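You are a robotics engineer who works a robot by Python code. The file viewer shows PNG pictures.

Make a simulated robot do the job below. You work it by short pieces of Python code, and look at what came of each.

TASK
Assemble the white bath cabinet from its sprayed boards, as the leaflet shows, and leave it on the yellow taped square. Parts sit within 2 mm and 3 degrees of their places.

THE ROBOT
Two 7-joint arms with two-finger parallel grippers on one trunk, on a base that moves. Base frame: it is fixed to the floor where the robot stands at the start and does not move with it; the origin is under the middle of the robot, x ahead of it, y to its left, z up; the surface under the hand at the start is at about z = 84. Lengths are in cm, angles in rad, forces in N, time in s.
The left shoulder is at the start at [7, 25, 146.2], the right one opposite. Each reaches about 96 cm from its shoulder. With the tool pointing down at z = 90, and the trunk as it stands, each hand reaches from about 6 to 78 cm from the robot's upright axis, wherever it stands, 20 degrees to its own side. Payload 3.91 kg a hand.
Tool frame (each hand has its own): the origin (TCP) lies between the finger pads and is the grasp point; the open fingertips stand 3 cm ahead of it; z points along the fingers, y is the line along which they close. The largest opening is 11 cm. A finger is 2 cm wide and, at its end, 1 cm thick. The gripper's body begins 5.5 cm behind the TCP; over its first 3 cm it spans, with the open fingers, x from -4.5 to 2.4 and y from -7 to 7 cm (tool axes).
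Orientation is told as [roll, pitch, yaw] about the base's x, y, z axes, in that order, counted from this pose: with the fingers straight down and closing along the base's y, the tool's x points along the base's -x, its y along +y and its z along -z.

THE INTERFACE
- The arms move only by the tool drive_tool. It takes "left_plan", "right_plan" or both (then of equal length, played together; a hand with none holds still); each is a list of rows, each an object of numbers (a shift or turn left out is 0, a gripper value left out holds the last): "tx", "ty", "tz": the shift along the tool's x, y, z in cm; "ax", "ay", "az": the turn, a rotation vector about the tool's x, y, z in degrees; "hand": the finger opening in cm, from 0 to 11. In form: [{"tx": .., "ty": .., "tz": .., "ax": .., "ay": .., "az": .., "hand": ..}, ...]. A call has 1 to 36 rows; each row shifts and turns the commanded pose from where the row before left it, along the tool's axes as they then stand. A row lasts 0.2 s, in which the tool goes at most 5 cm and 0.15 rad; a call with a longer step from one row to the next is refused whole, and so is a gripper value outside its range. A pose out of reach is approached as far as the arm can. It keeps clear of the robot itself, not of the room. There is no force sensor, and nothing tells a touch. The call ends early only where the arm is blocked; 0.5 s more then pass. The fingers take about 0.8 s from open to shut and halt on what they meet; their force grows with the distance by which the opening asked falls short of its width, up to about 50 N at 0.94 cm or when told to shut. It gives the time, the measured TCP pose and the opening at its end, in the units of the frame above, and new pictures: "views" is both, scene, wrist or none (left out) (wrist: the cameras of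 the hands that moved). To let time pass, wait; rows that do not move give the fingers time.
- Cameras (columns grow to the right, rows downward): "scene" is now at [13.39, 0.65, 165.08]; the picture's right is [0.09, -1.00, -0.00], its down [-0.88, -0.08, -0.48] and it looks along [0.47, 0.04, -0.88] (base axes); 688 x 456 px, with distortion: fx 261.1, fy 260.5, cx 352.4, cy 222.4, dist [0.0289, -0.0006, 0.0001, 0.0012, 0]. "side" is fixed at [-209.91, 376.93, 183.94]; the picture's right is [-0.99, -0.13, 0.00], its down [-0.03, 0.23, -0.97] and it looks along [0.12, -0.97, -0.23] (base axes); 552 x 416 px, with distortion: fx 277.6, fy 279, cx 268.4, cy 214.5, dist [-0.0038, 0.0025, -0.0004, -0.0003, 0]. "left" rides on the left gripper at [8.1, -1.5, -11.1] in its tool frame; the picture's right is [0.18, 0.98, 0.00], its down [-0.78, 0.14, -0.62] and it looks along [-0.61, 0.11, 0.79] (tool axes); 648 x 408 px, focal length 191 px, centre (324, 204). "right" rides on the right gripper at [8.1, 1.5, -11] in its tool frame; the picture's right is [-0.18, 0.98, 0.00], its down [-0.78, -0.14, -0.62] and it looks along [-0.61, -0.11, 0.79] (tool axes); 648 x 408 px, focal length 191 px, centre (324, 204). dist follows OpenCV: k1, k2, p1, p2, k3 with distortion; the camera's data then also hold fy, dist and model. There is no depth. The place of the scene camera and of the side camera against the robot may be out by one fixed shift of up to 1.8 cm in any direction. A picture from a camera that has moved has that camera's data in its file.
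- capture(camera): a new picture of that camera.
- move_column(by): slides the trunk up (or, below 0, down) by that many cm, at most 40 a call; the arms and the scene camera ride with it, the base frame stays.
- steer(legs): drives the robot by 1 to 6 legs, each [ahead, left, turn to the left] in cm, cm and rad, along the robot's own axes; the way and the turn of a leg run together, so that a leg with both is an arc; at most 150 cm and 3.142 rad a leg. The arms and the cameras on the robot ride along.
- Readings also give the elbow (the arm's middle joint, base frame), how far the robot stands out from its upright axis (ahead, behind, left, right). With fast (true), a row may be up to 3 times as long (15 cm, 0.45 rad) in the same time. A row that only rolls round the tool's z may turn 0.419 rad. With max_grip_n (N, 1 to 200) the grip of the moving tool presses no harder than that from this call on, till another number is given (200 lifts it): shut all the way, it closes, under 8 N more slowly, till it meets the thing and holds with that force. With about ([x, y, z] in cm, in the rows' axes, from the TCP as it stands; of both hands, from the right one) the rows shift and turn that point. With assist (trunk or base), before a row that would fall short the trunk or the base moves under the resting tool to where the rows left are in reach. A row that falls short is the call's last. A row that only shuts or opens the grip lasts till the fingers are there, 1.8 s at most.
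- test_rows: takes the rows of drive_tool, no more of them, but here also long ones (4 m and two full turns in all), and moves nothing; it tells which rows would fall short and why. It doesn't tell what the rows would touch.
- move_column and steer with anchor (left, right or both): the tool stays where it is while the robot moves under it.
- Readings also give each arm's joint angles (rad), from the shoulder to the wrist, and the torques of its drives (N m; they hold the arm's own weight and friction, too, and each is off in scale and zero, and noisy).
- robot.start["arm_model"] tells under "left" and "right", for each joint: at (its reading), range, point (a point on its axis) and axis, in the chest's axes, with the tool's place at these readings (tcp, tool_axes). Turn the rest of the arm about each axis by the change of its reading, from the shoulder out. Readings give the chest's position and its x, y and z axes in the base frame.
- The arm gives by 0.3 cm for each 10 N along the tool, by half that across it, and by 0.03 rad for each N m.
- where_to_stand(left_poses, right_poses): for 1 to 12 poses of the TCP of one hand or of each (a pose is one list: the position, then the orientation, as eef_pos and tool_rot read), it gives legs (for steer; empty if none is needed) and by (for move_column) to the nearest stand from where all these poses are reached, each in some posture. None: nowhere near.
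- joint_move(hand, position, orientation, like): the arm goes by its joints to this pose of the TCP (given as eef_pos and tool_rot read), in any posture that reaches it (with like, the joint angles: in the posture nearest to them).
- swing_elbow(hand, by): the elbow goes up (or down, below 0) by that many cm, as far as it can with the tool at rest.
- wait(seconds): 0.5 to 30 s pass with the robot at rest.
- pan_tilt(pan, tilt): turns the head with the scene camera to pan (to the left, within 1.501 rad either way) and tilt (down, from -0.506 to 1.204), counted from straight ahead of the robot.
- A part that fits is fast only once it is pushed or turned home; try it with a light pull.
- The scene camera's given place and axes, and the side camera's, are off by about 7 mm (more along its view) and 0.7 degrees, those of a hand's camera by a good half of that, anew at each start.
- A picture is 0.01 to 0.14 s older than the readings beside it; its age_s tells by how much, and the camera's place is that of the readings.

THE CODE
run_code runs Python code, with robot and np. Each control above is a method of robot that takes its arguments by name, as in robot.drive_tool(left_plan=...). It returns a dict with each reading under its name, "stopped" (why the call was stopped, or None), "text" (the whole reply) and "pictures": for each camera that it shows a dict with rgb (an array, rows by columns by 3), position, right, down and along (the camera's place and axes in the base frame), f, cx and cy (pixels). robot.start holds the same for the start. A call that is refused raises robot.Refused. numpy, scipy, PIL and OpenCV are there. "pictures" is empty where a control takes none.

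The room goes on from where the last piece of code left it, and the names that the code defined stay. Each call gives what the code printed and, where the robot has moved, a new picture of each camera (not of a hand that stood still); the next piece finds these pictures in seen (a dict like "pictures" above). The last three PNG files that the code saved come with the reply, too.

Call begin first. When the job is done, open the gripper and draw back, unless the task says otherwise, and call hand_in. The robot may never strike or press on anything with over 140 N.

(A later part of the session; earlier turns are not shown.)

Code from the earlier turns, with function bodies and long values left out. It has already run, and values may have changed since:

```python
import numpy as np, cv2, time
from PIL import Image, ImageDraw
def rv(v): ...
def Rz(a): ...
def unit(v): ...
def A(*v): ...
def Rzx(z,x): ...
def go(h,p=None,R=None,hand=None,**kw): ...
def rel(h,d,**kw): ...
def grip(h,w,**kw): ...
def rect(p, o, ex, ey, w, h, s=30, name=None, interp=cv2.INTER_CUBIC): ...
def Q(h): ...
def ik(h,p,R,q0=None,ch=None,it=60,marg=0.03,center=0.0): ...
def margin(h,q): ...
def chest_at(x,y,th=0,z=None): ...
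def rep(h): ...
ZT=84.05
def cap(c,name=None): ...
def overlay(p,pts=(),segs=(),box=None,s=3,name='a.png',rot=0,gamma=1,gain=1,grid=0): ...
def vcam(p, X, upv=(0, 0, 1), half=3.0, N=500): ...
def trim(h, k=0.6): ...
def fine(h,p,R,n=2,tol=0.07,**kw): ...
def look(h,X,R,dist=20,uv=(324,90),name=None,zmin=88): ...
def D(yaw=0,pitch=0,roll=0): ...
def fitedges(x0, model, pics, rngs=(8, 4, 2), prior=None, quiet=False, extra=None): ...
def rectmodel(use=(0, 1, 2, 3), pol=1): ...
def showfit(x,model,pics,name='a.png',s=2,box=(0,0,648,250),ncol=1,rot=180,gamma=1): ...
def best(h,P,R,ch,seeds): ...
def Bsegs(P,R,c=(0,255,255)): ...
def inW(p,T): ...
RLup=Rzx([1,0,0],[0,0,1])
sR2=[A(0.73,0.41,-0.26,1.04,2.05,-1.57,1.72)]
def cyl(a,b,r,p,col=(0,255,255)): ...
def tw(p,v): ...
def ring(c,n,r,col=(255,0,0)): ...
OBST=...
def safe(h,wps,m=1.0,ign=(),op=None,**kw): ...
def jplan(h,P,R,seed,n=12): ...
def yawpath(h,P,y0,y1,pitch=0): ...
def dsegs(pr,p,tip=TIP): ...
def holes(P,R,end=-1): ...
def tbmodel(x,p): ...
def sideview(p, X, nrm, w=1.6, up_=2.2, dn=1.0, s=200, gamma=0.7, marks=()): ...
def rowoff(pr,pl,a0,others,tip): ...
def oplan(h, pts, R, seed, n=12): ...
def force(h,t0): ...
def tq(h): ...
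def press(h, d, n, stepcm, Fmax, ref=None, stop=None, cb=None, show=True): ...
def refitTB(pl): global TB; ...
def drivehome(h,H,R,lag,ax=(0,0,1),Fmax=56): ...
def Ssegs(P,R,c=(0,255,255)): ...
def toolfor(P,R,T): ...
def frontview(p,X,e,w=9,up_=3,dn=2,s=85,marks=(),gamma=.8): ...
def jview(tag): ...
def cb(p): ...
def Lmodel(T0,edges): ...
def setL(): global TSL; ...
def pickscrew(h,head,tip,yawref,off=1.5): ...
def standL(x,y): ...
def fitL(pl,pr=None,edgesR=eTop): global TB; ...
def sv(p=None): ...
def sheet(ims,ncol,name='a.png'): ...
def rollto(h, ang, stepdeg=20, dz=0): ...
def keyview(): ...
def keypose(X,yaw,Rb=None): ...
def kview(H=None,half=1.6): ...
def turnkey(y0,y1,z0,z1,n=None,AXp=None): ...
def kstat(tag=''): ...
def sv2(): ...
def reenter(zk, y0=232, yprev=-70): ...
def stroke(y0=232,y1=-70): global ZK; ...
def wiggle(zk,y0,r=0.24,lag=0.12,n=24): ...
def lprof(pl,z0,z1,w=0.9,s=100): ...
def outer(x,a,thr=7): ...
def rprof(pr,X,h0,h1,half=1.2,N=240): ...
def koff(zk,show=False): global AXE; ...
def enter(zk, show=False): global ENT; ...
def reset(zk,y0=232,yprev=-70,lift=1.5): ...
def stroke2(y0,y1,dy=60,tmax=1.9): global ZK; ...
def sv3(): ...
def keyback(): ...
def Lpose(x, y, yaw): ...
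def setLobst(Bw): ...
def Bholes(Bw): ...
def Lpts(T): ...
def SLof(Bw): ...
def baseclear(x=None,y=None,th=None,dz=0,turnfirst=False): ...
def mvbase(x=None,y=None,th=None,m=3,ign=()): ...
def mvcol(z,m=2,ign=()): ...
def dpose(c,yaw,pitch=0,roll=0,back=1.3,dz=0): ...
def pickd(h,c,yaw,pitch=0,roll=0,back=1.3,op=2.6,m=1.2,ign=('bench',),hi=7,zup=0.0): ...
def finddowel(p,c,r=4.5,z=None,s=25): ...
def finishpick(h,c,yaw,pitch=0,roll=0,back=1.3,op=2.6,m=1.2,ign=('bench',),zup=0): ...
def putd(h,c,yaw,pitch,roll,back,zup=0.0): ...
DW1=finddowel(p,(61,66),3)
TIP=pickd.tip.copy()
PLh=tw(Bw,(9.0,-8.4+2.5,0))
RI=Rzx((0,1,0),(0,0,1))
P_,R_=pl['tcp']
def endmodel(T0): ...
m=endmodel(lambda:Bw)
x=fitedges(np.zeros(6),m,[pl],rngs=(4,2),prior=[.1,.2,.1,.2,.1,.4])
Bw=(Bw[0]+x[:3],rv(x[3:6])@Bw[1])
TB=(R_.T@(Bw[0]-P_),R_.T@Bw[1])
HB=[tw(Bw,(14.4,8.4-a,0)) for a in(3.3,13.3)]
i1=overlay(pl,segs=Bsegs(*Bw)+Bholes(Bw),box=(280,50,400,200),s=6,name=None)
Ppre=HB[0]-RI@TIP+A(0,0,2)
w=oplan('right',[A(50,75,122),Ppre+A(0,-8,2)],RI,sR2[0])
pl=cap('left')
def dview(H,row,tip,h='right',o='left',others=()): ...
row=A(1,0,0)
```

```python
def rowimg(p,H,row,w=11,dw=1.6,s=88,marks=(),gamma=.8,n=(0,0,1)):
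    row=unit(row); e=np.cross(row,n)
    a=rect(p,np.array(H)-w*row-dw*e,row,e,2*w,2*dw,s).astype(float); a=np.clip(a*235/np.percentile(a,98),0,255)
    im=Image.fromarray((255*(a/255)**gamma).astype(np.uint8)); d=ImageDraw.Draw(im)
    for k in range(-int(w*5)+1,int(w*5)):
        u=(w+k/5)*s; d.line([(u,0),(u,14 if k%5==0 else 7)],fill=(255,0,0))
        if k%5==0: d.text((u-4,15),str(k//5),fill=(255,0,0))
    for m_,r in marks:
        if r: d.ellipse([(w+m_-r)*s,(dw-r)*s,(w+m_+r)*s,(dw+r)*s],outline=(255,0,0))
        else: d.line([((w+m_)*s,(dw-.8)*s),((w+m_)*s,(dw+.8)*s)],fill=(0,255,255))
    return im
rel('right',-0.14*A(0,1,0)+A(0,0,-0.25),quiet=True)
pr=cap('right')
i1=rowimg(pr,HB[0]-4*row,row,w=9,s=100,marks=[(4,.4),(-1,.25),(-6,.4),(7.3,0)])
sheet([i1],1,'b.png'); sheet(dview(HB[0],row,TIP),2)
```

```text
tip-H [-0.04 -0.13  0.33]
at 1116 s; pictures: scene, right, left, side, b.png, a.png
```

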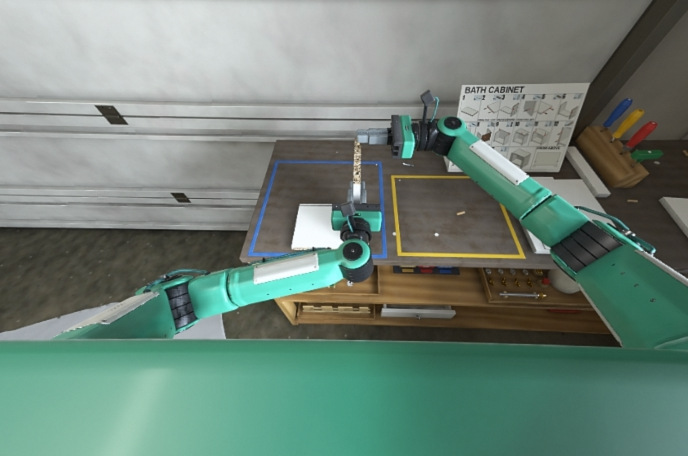

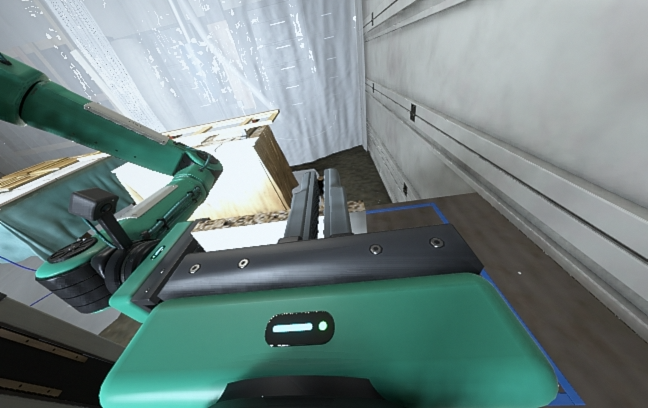

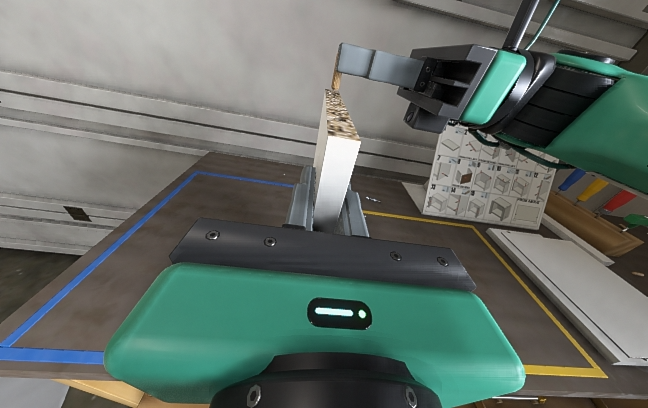

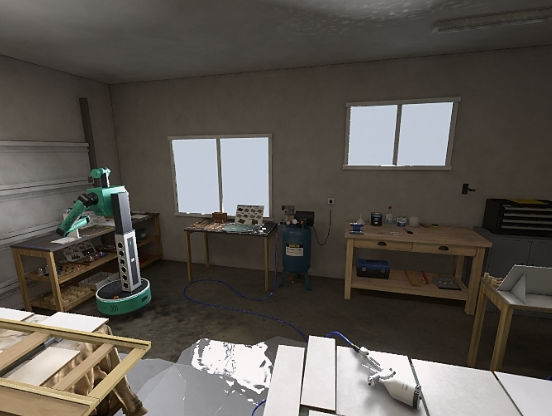

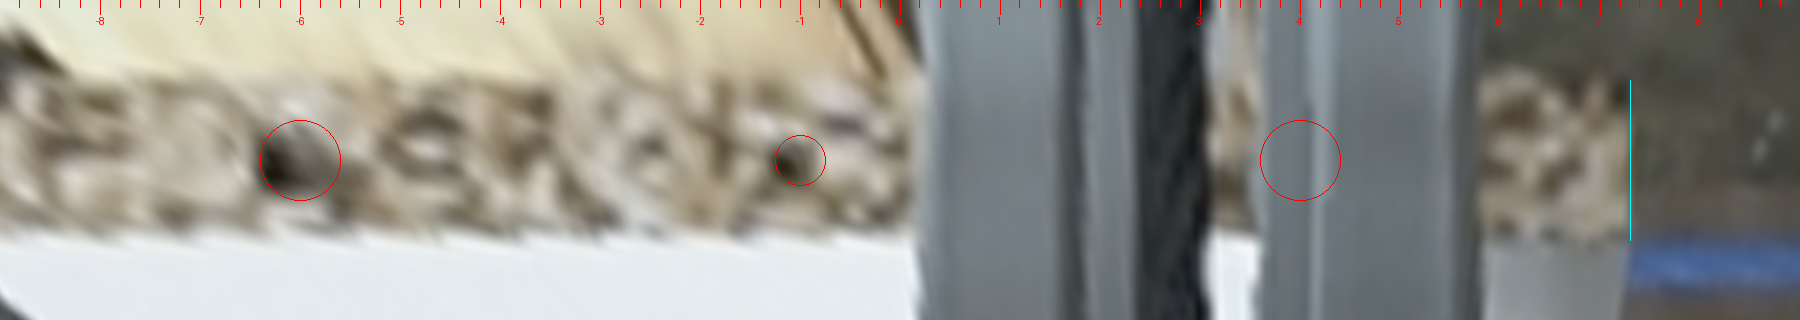

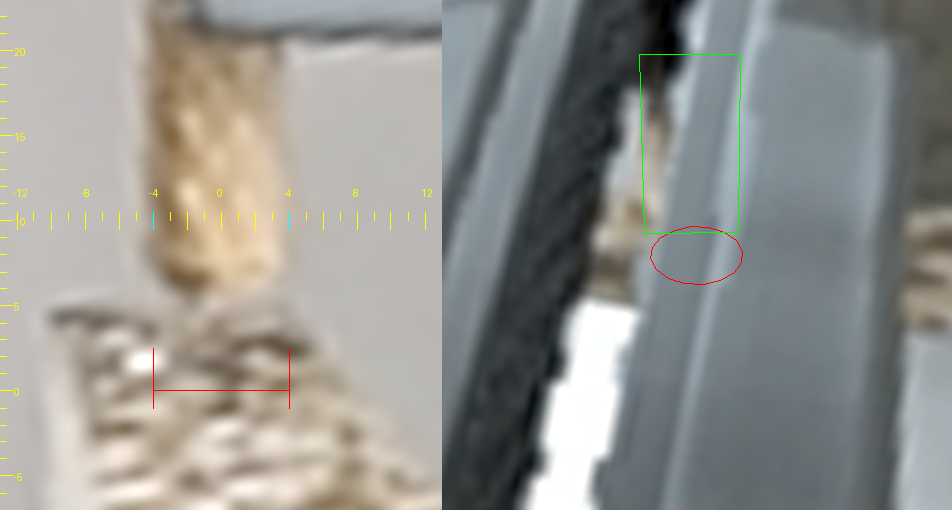

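```python
rel('right',(0.02,0.04,0),quiet=True)
log=press('right',(0,0,-1),9,0.25,19,stop=1.5)
sheet(dview(HB[0],row,TIP),2)
```

```text
press (travel,lag,N) [(0.37, -0.12, 0), (0.55, -0.05, 0), (0.68, 0.07, 2), (0.86, 0.14, 6), (0.95, 0.3, 10), (1.21, 0.29, 13), (1.24, 0.51, 15), (1.51, 0.49, 19)]
tip-H [-0.02  0.06 -1.15]
at 1123 s; pictures: scene, right, left, side, a.png
```

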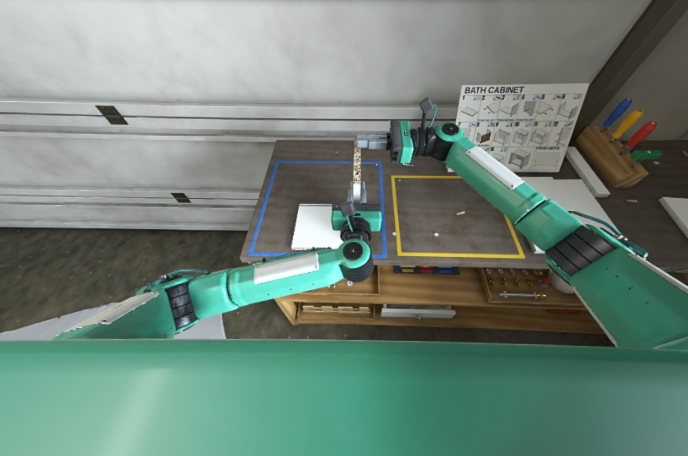

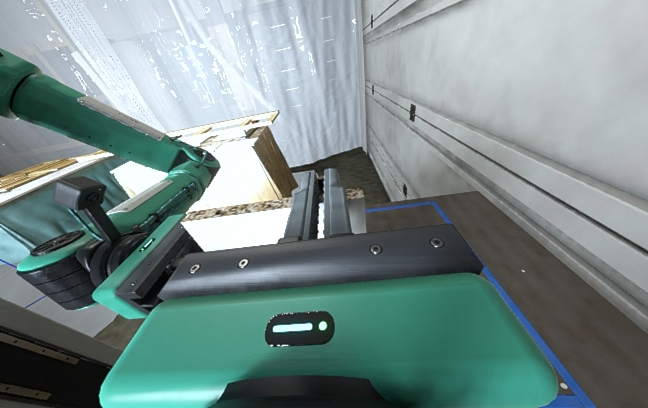

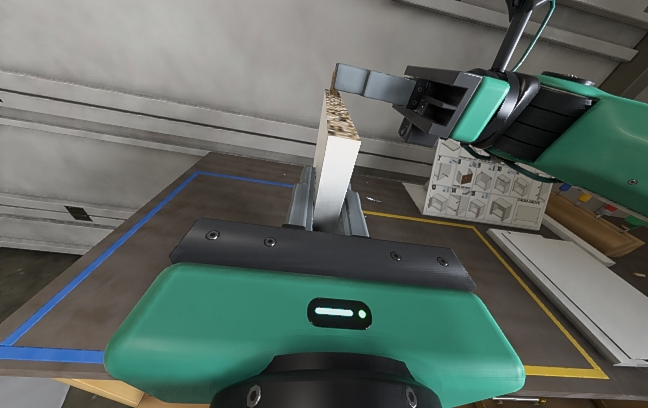

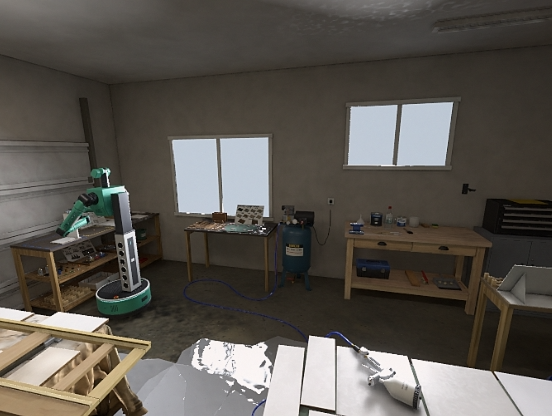

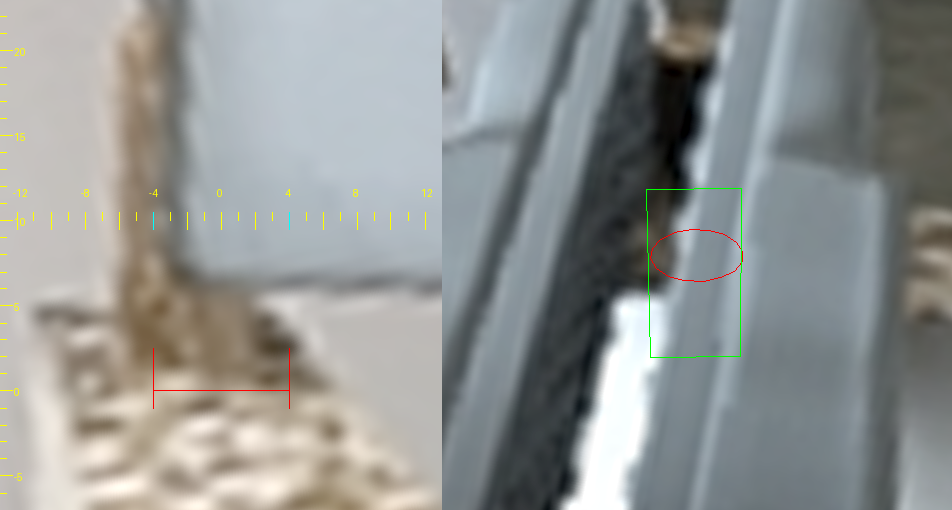

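```python
log=drivehome('right',HB[0],RI,log[-1][1])
pl=cap('left'); sideview(pl,HB[0],row,w=1.3,up_=2.3,dn=.7,s=170).save('a.png')
```

```text
right opening 2.4
right opening 0.0
right fine [ 58.75 101.96 117.43] e [-0.04 -0.04 -0.05] [ 0.24 -0.07 -0.06]
press (travel,lag,N) [(0.06, 0.34, 8), (0.1, 0.7, 17), (0.36, 0.84, 22), (0.36, 1.24, 26), (0.61, 1.39, 31), (0.82, 1.58, 35), (0.92, 1.88, 39), (1.13, 2.07, 44), (1.37, 2.23, 50), (1.35, 2.65, 59)]
finger over face 0.91
at 1136 s; pictures: scene, right, left, side, a.png
```

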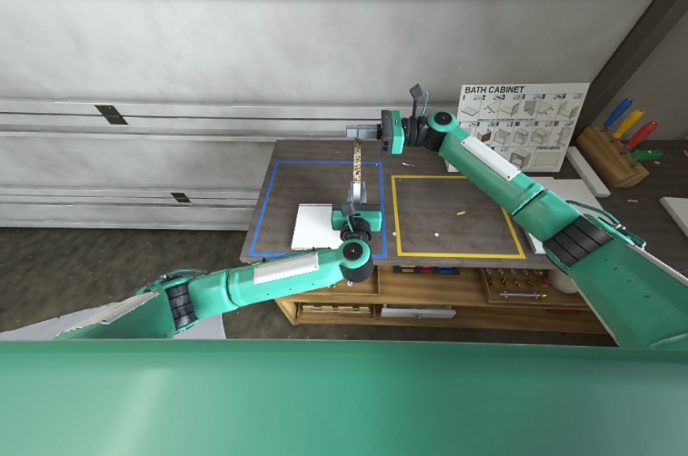

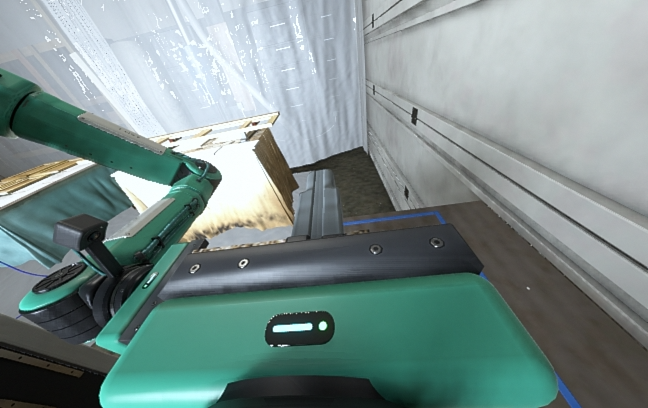

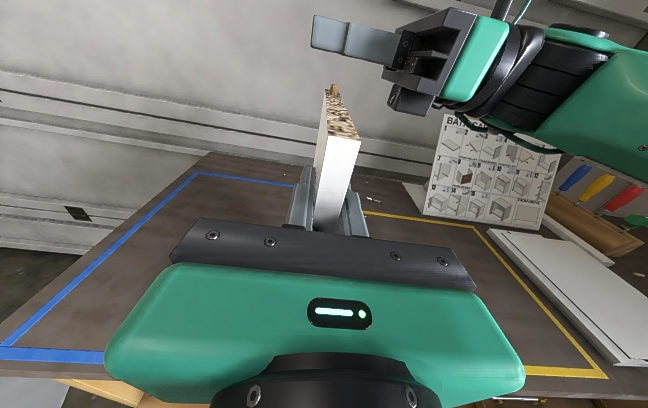

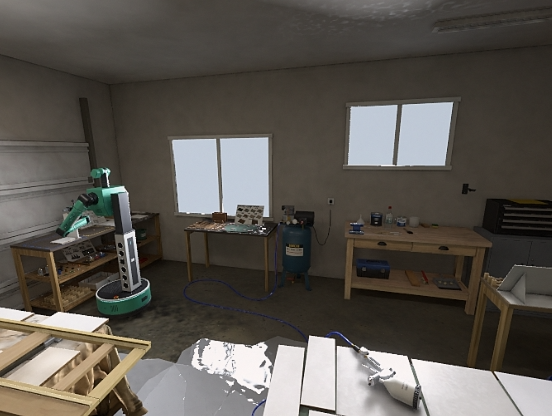

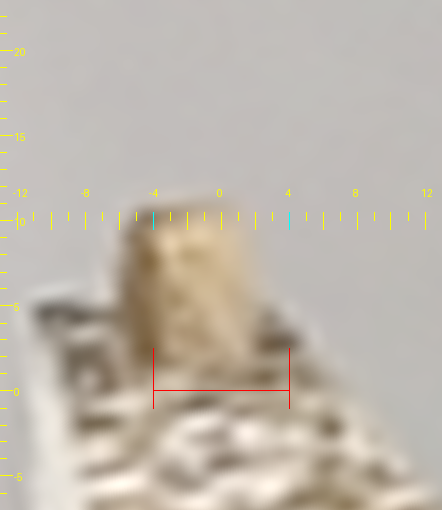

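```python
def toDown(h,P,yaw,via=()):
    R=D(yaw); q0=np.r_[1.2,0.5,-1.2,1.4,1.4,-1.6,0.]
    if h=='left': q0=np.r_[1.2,0.5,-1.2,1.4,1.4,-1.6,0.]
    out=[]
    for j7 in(-2.2,-0.8,0.8,2.2):
        q0[6]=j7; q,e=ik(h,np.array(P,float),R,q0,it=70,center=0.4)
        if e<0.2: out.append((margin(h,q).min()-0.02*np.abs(q-Q(h)).sum(),q))
    q=max(out,key=lambda t:t[0])[1]
    return safe(h,oplan(h,list(via)+[P],R,q),m=1.5,quiet=True)
rel('right',(0,-8,1),quiet=True); trim('right')
toDown('right',A(58,68,104),-69,via=[A(56,80,120)]); rep('right')
pickd('right',DW1[0],-69,zup=-0.05); TIP=pickd.tip.copy(); i0=pickd.ims
Ppre=HB[1]-RI@TIP+A(0,0,2)
w=oplan('right',[A(56,70,108),A(50,80,121),Ppre+A(0,-8,2)],RI,sR2[0]); safe('right',w,m=2,quiet=True); safe('right',[(Ppre,RI)],m=1,quiet=True); trim('right')
pr=fine('right',HB[1]-RI@TIP+A(0,0.08,0.6),RI,step=1)
i1=rowimg(pr,HB[1]+4*row,row,w=9,s=100,marks=[(-4,.4),(1,.25),(6,.4),(-7.5,0),(9.3,0)])
sheet([i1],1,'b.png'); sheet(i0+dview(HB[1],row,TIP),4)
```

```text
right pos [ 58.12  67.89 104.1 ] err [ 0.12 -0.11  0.1 ] aerr [-0.07  0.03  0.32] open 0.0 q [ 1.27  0.8  -1.45  1.4   1.37 -1.44  1.81] elb [ 26.  48. 129.]
dowel [61.05 66.06] 111.1 len 3.22
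dowel [61.   65.98] 110.7 len 3.24
right fine [60.57 67.15 88.12] e [ 0.03 -0.05  0.14] [-0.28 -0.19  0.06]
at [ 0.01 -0.03  0.14]
right opening 0.61
held 0.61
tip [-2.77  0.    2.67] dir [-1.  0. -0.]
right fine [ 48.75  99.52 117.52] e [-0.05  0.04 -0.14] [ 0.09 -0.08  0.11]
tip-H [-0.05  0.12  0.47]
at 1154 s; pictures: scene, right, left, side, b.png, a.png
```

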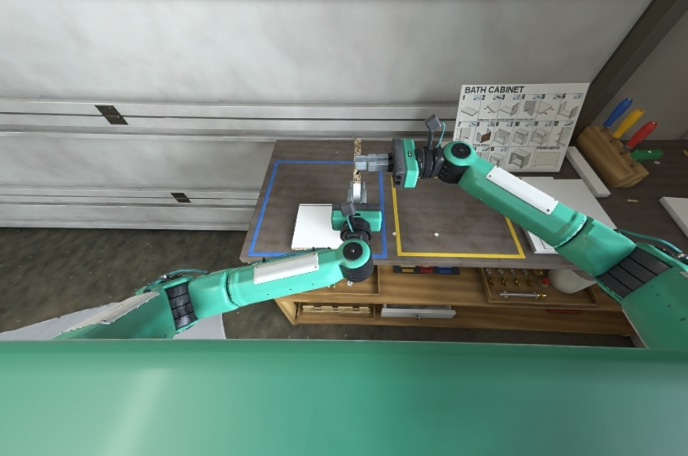

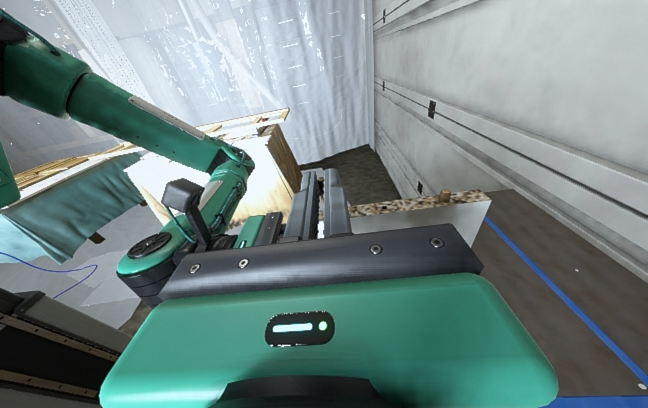

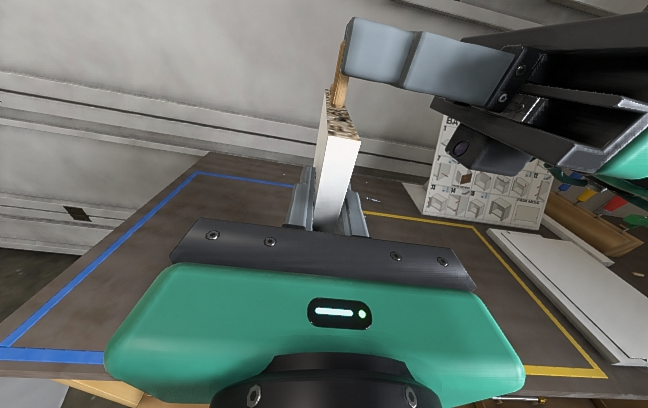

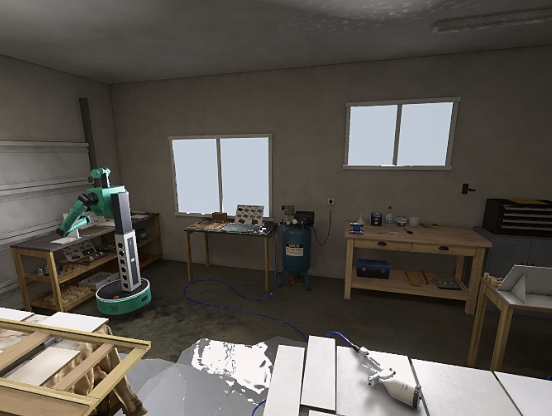

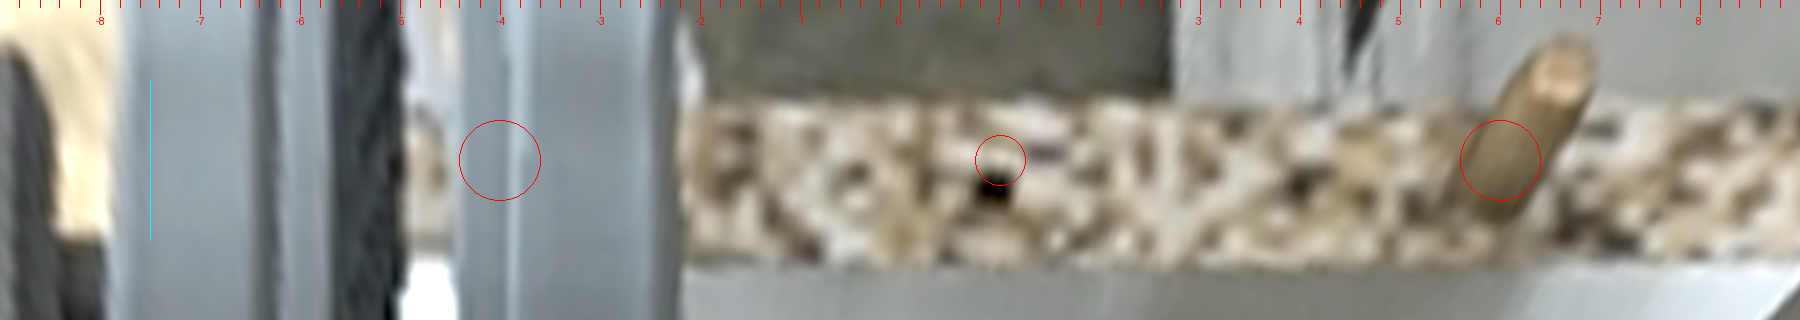

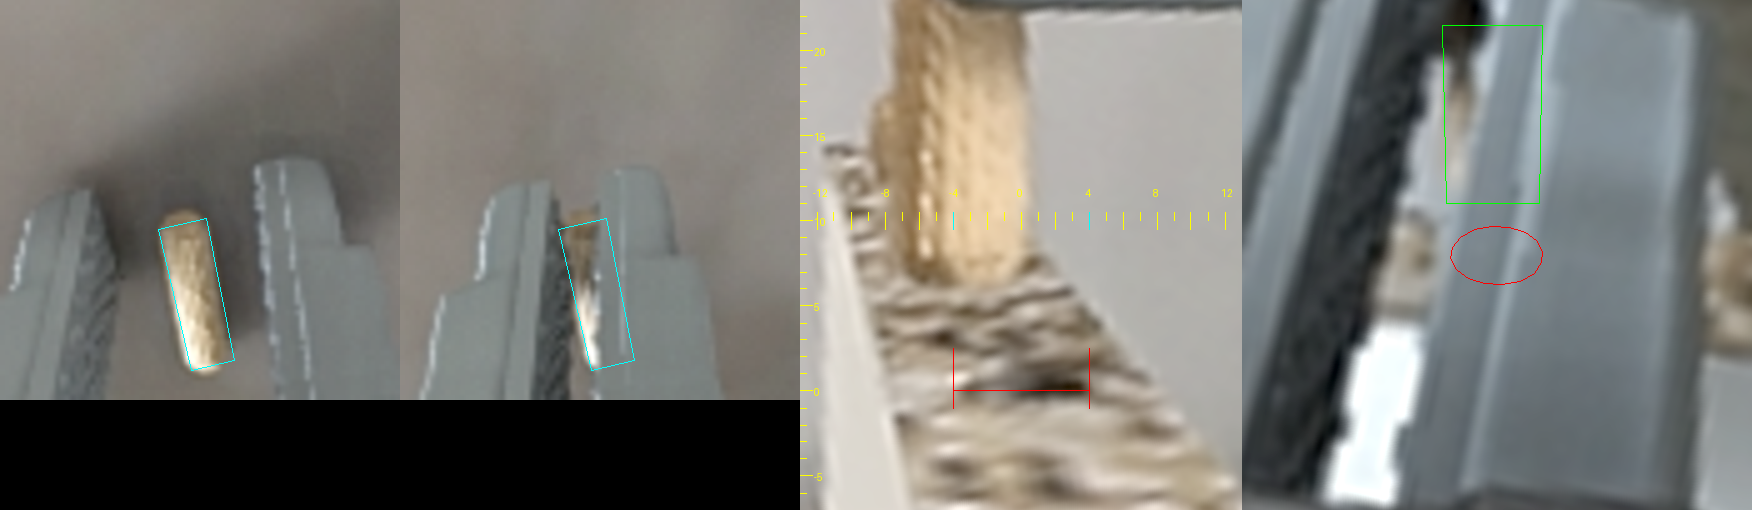

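```python
rel('right',(0.03,-0.34,-0.2),quiet=True); pr=cap('right')
i1=rowimg(pr,HB[1]+4*row,row,w=9,s=100,marks=[(-4,.4),(1,.25),(6,.4),(-7.5,0),(9.3,0)])
sheet([i1]+dview(HB[1],row,TIP)[:1],1)
```

```text
tip-H [ 0.03 -0.28  0.37]
at 1155 s; pictures: scene, right, left, side, a.png
```

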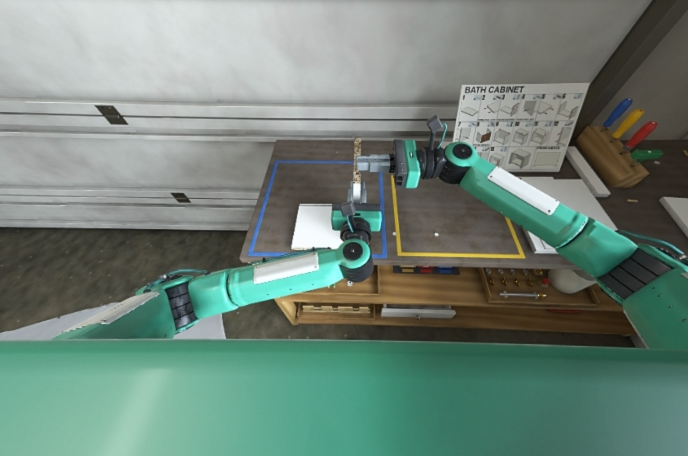

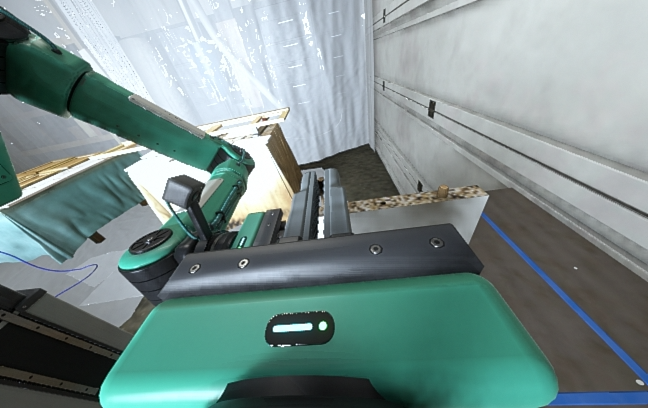

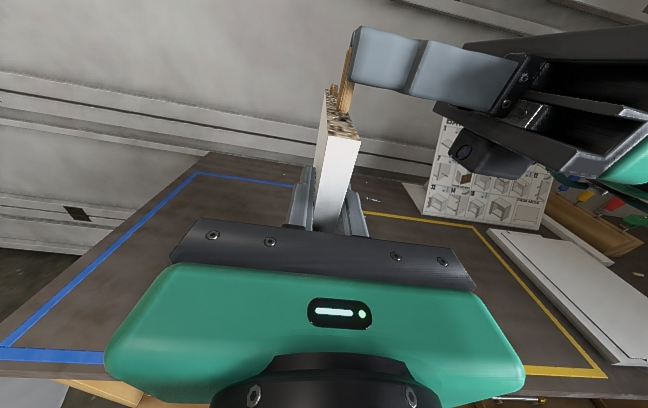

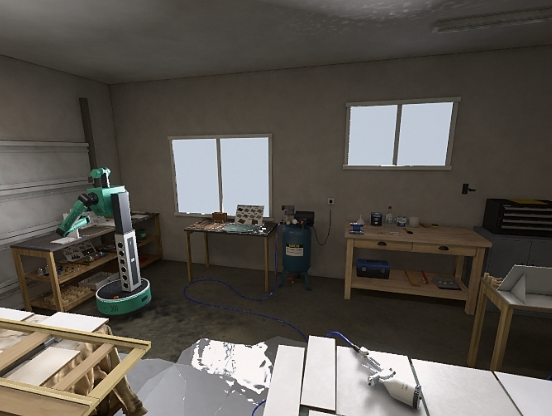

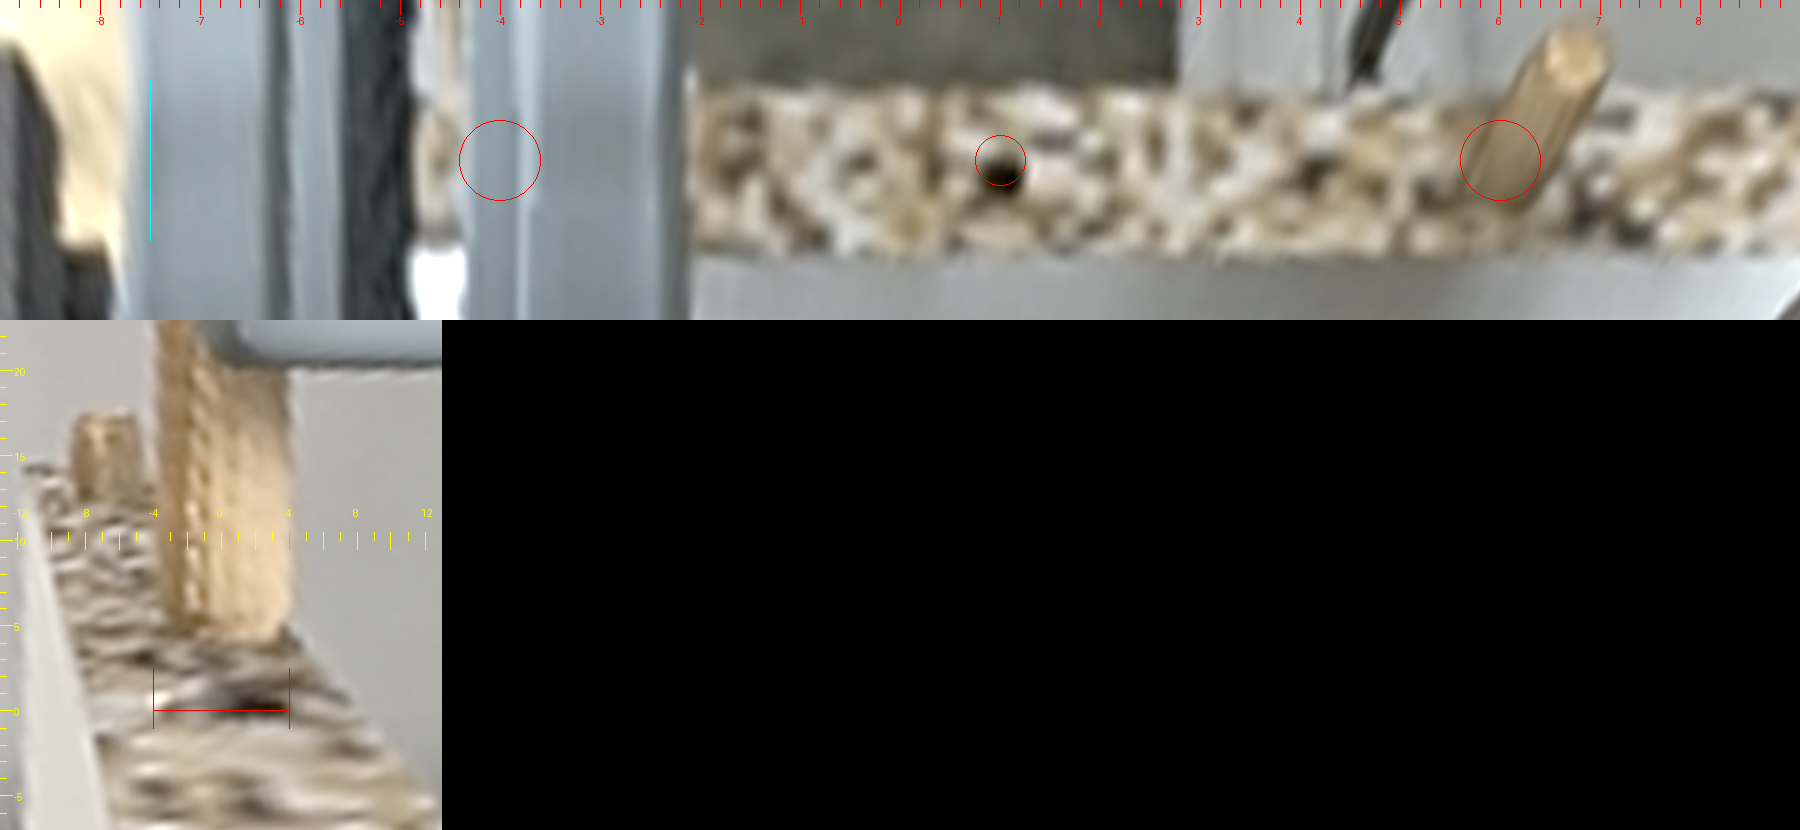

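```python
rel('right',(0,0.03,0),quiet=True)
log=press('right',(0,0,-1),9,0.25,19,stop=1.4)
ims=dview(HB[1],row,TIP)[:1]
if log[-1][0]>0.95:
    log=drivehome('right',HB[1],RI,log[-1][1])
    pl=cap('left'); ims.append(sideview(pl,HB[1],row,w=1.3,up_=2.3,dn=.7,s=170))
sheet(ims,2)
```

```text
press (travel,lag,N) [(0.19, 0.06, 1), (0.59, -0.09, 0), (0.71, 0.04, 3), (0.9, 0.1, 6), (1.06, 0.19, 8), (1.18, 0.32, 9), (1.24, 0.51, 13), (1.54, 0.46, 13)]
tip-H [-0.02 -0.22 -1.14]
right opening 2.43
right opening 0.01
right fine [ 48.67 102.1  117.65] e [-0.13  0.03  0.07] [-0.03 -0.02  0.03]
press (travel,lag,N) [(0.19, 0.21, 8), (0.26, 0.54, 12), (0.56, 0.64, 18), (0.77, 0.83, 23), (0.9, 1.1, 27), (1.06, 1.34, 31), (1.36, 1.44, 36), (1.54, 1.66, 42), (1.46, 2.14, 53), (1.52, 2.48, 58)]
finger over face 0.85
at 1175 s; pictures: scene, right, left, side, a.png
```

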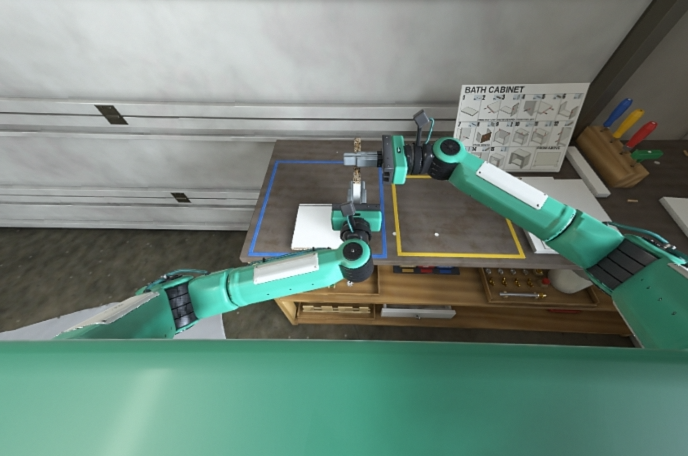

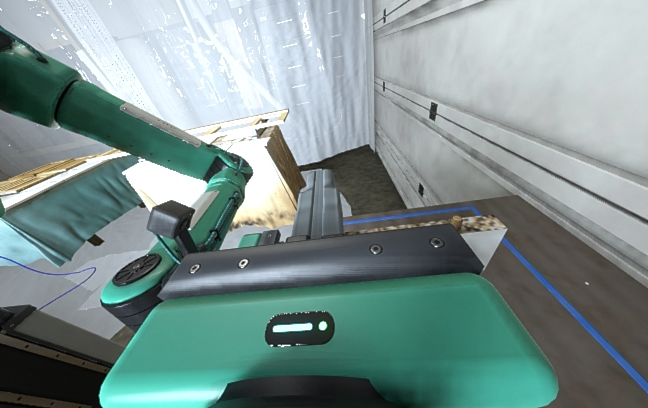

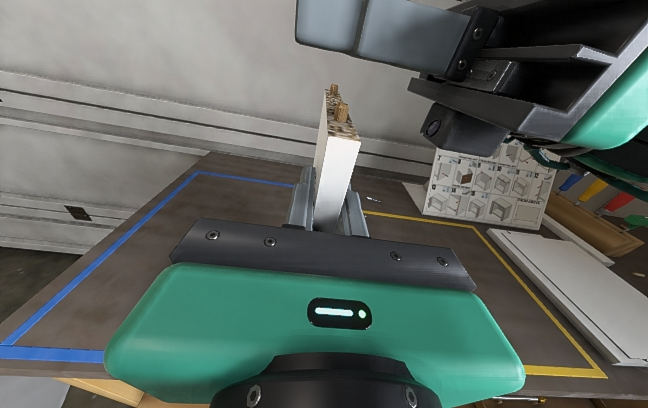

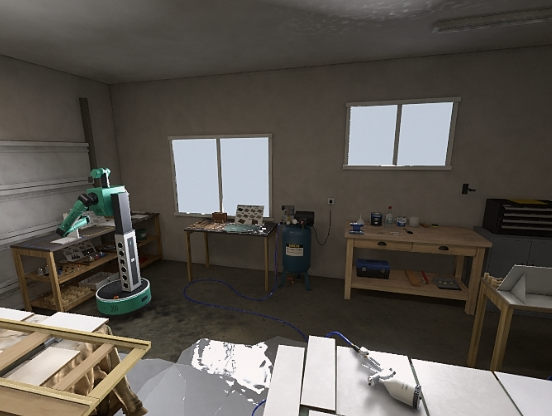

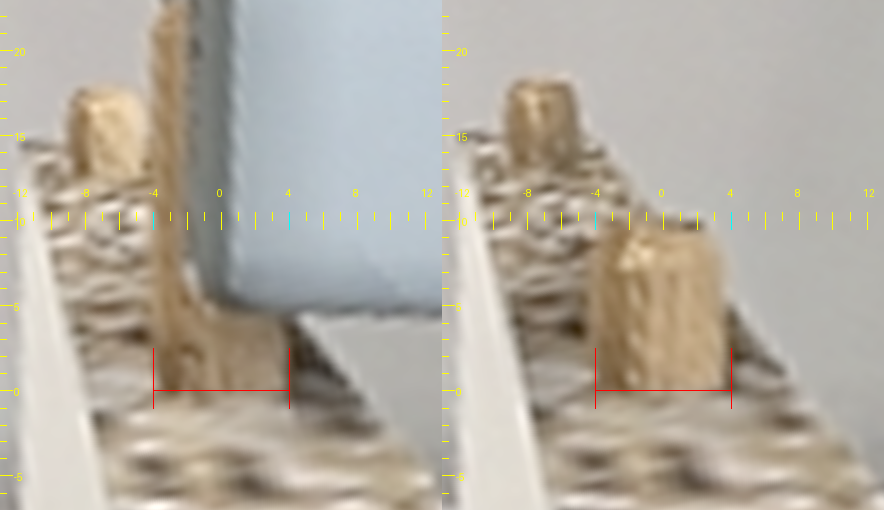

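```python
rel('right',(0,-9,2),quiet=True); trim('right')
pl=cap('left'); Bw=inW(pl,TB); grip('left',4.5); rel('left',(-9,0,0),step=2,quiet=True); trim('left'); setLobst(Bw); print(Bw[0])
safe('left',[(A(30,116,112),RLup)],m=1.5,quiet=True)
toDown('right',A(36,66,112),0,via=[A(42,80,121)]); grip('right',9)
mvbase(-9,40,0); mvbase(0,40,0); rep('right'); rep('left')
p=look('right',A(58,-11,ZT+1.6),D(0,-10),dist=34,uv=(324,110))
xS=fitedges([55.13,-10.79,-4.76,24.45,18,ZT+1.6],rectmodel(),[p],prior=[1,1,2,.02,.02,.02]); showfit(xS,rectmodel(),[p])
```

```text
left opening 4.49
[ 53.56 102.04  99.88]
right opening 8.98
baseW [-10.14  38.46  -0.49]
baseW [ 0.7  39.97 -0.49]
right pos [ 45.3    4.85 111.83] err [0. 0. 0.] aerr [0. 0. 0.] open 8.98 q [ 1.03  1.25 -1.14  2.18  1.39 -1.6   0.91] elb [ 20. -23. 131.]
left pos [ 40.08  54.84 111.92] err [0. 0. 0.] aerr [0. 0. 0.] open 4.49 q [ 0.37  0.8  -1.46  2.46  2.03  1.53  1.47] elb [ 19.  92. 110.]
fit [55.254, -10.751, -4.902, 24.45, 18.034, 85.655] n 154 med 0.04
at 1194 s; pictures: scene, right, left, side, a.png
```

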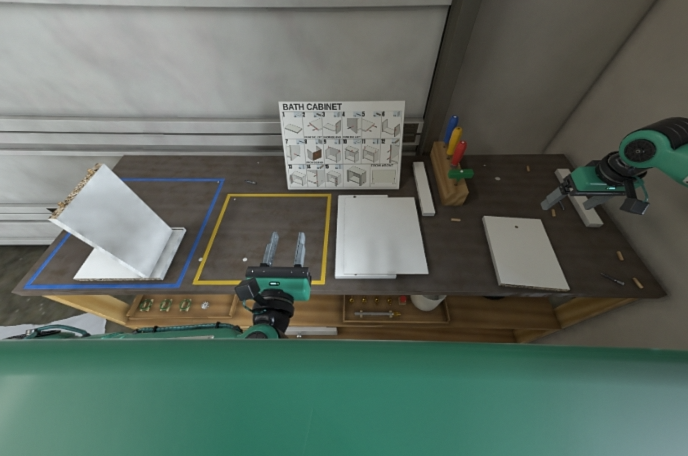

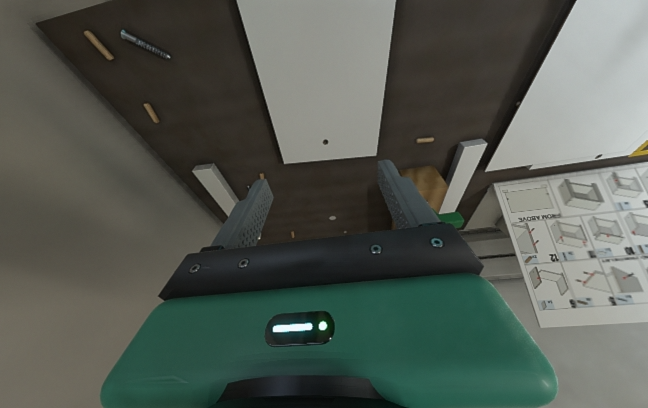

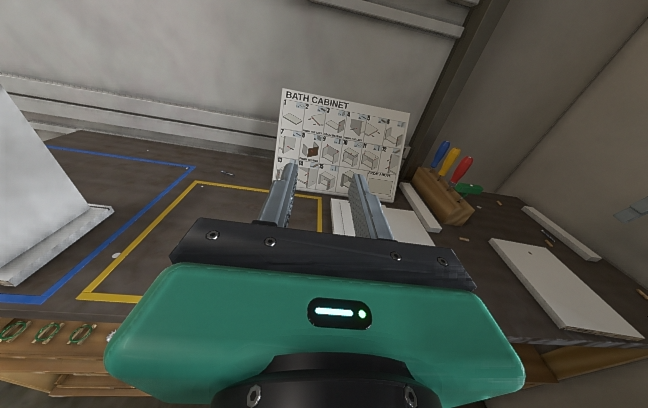

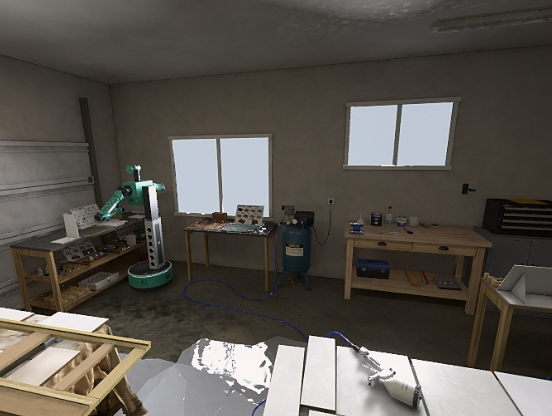

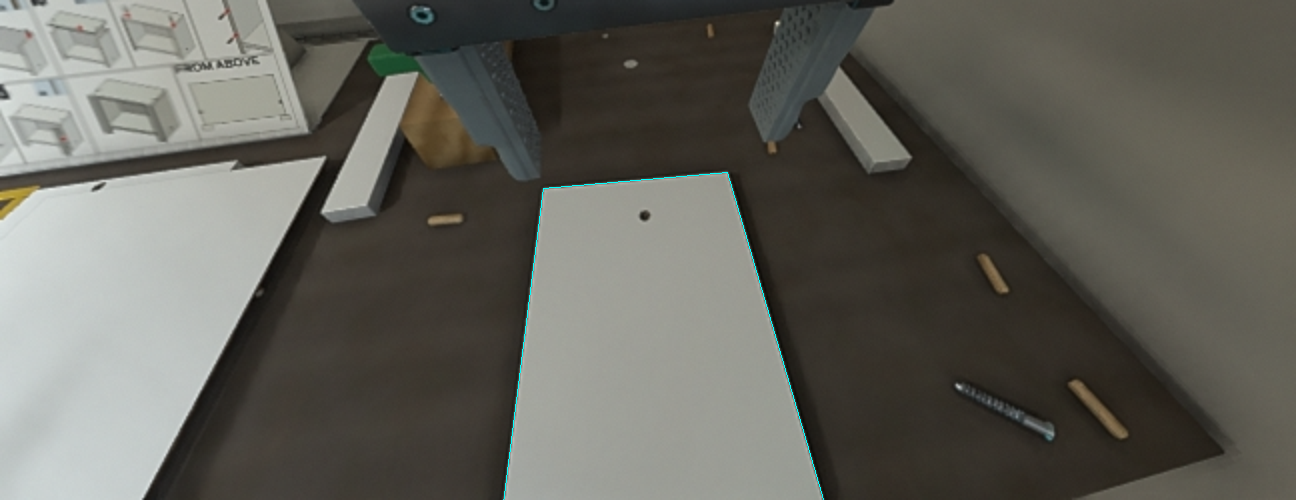

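```python
u=Rz(xS[2])[:,0]; C=A(xS[0],xS[1],0); R=D(xS[2]); Ph=C+u*(12.22+1+1.0)+A(0,0,ZT+3.45)
safe('right',[(Ph+A(0,0,6),R,9)],m=1.5,quiet=True); fine('right',Ph+A(0,0,3),R,n=1)
safe('right',[(Ph,R)],m=0.3,step=1.2,quiet=True)
del OBST['stack']
go('right',Ph-u*7.9,R,step=0.9); go('right',Ph-u*7.3,R,quiet=True); rel('right',(0,0,7),step=2,quiet=True)
p=look('right',A(47,-10,ZT+1.6),D(0,0),dist=30,uv=(324,100))
xS=fitedges([xS[0]-6.7,xS[1]+0.55,xS[2],24.45,18,ZT+1.6],rectmodel(),[p],prior=[1,1,2,.02,.02,.02]); showfit(xS,rectmodel(),[p])
```

```text
right fine [ 69.38 -11.96  90.52] e [-0.05  0.01  0.02] [ 0.12  0.09 -0.13]
right pos [ 61.54 -11.35  87.68] err [-0.02 -0.06  0.18] aerr [ 0.11 -0.01 -0.06] open 8.98 q [ 0.85  0.92 -1.2   1.15  1.27 -1.2   0.28] elb [ 27. -16. 121.]
fit [48.617, -10.102, -5.05, 24.45, 18.086, 85.653] n 150 med 0.05
at 1204 s; pictures: scene, right, left, side, a.png
```

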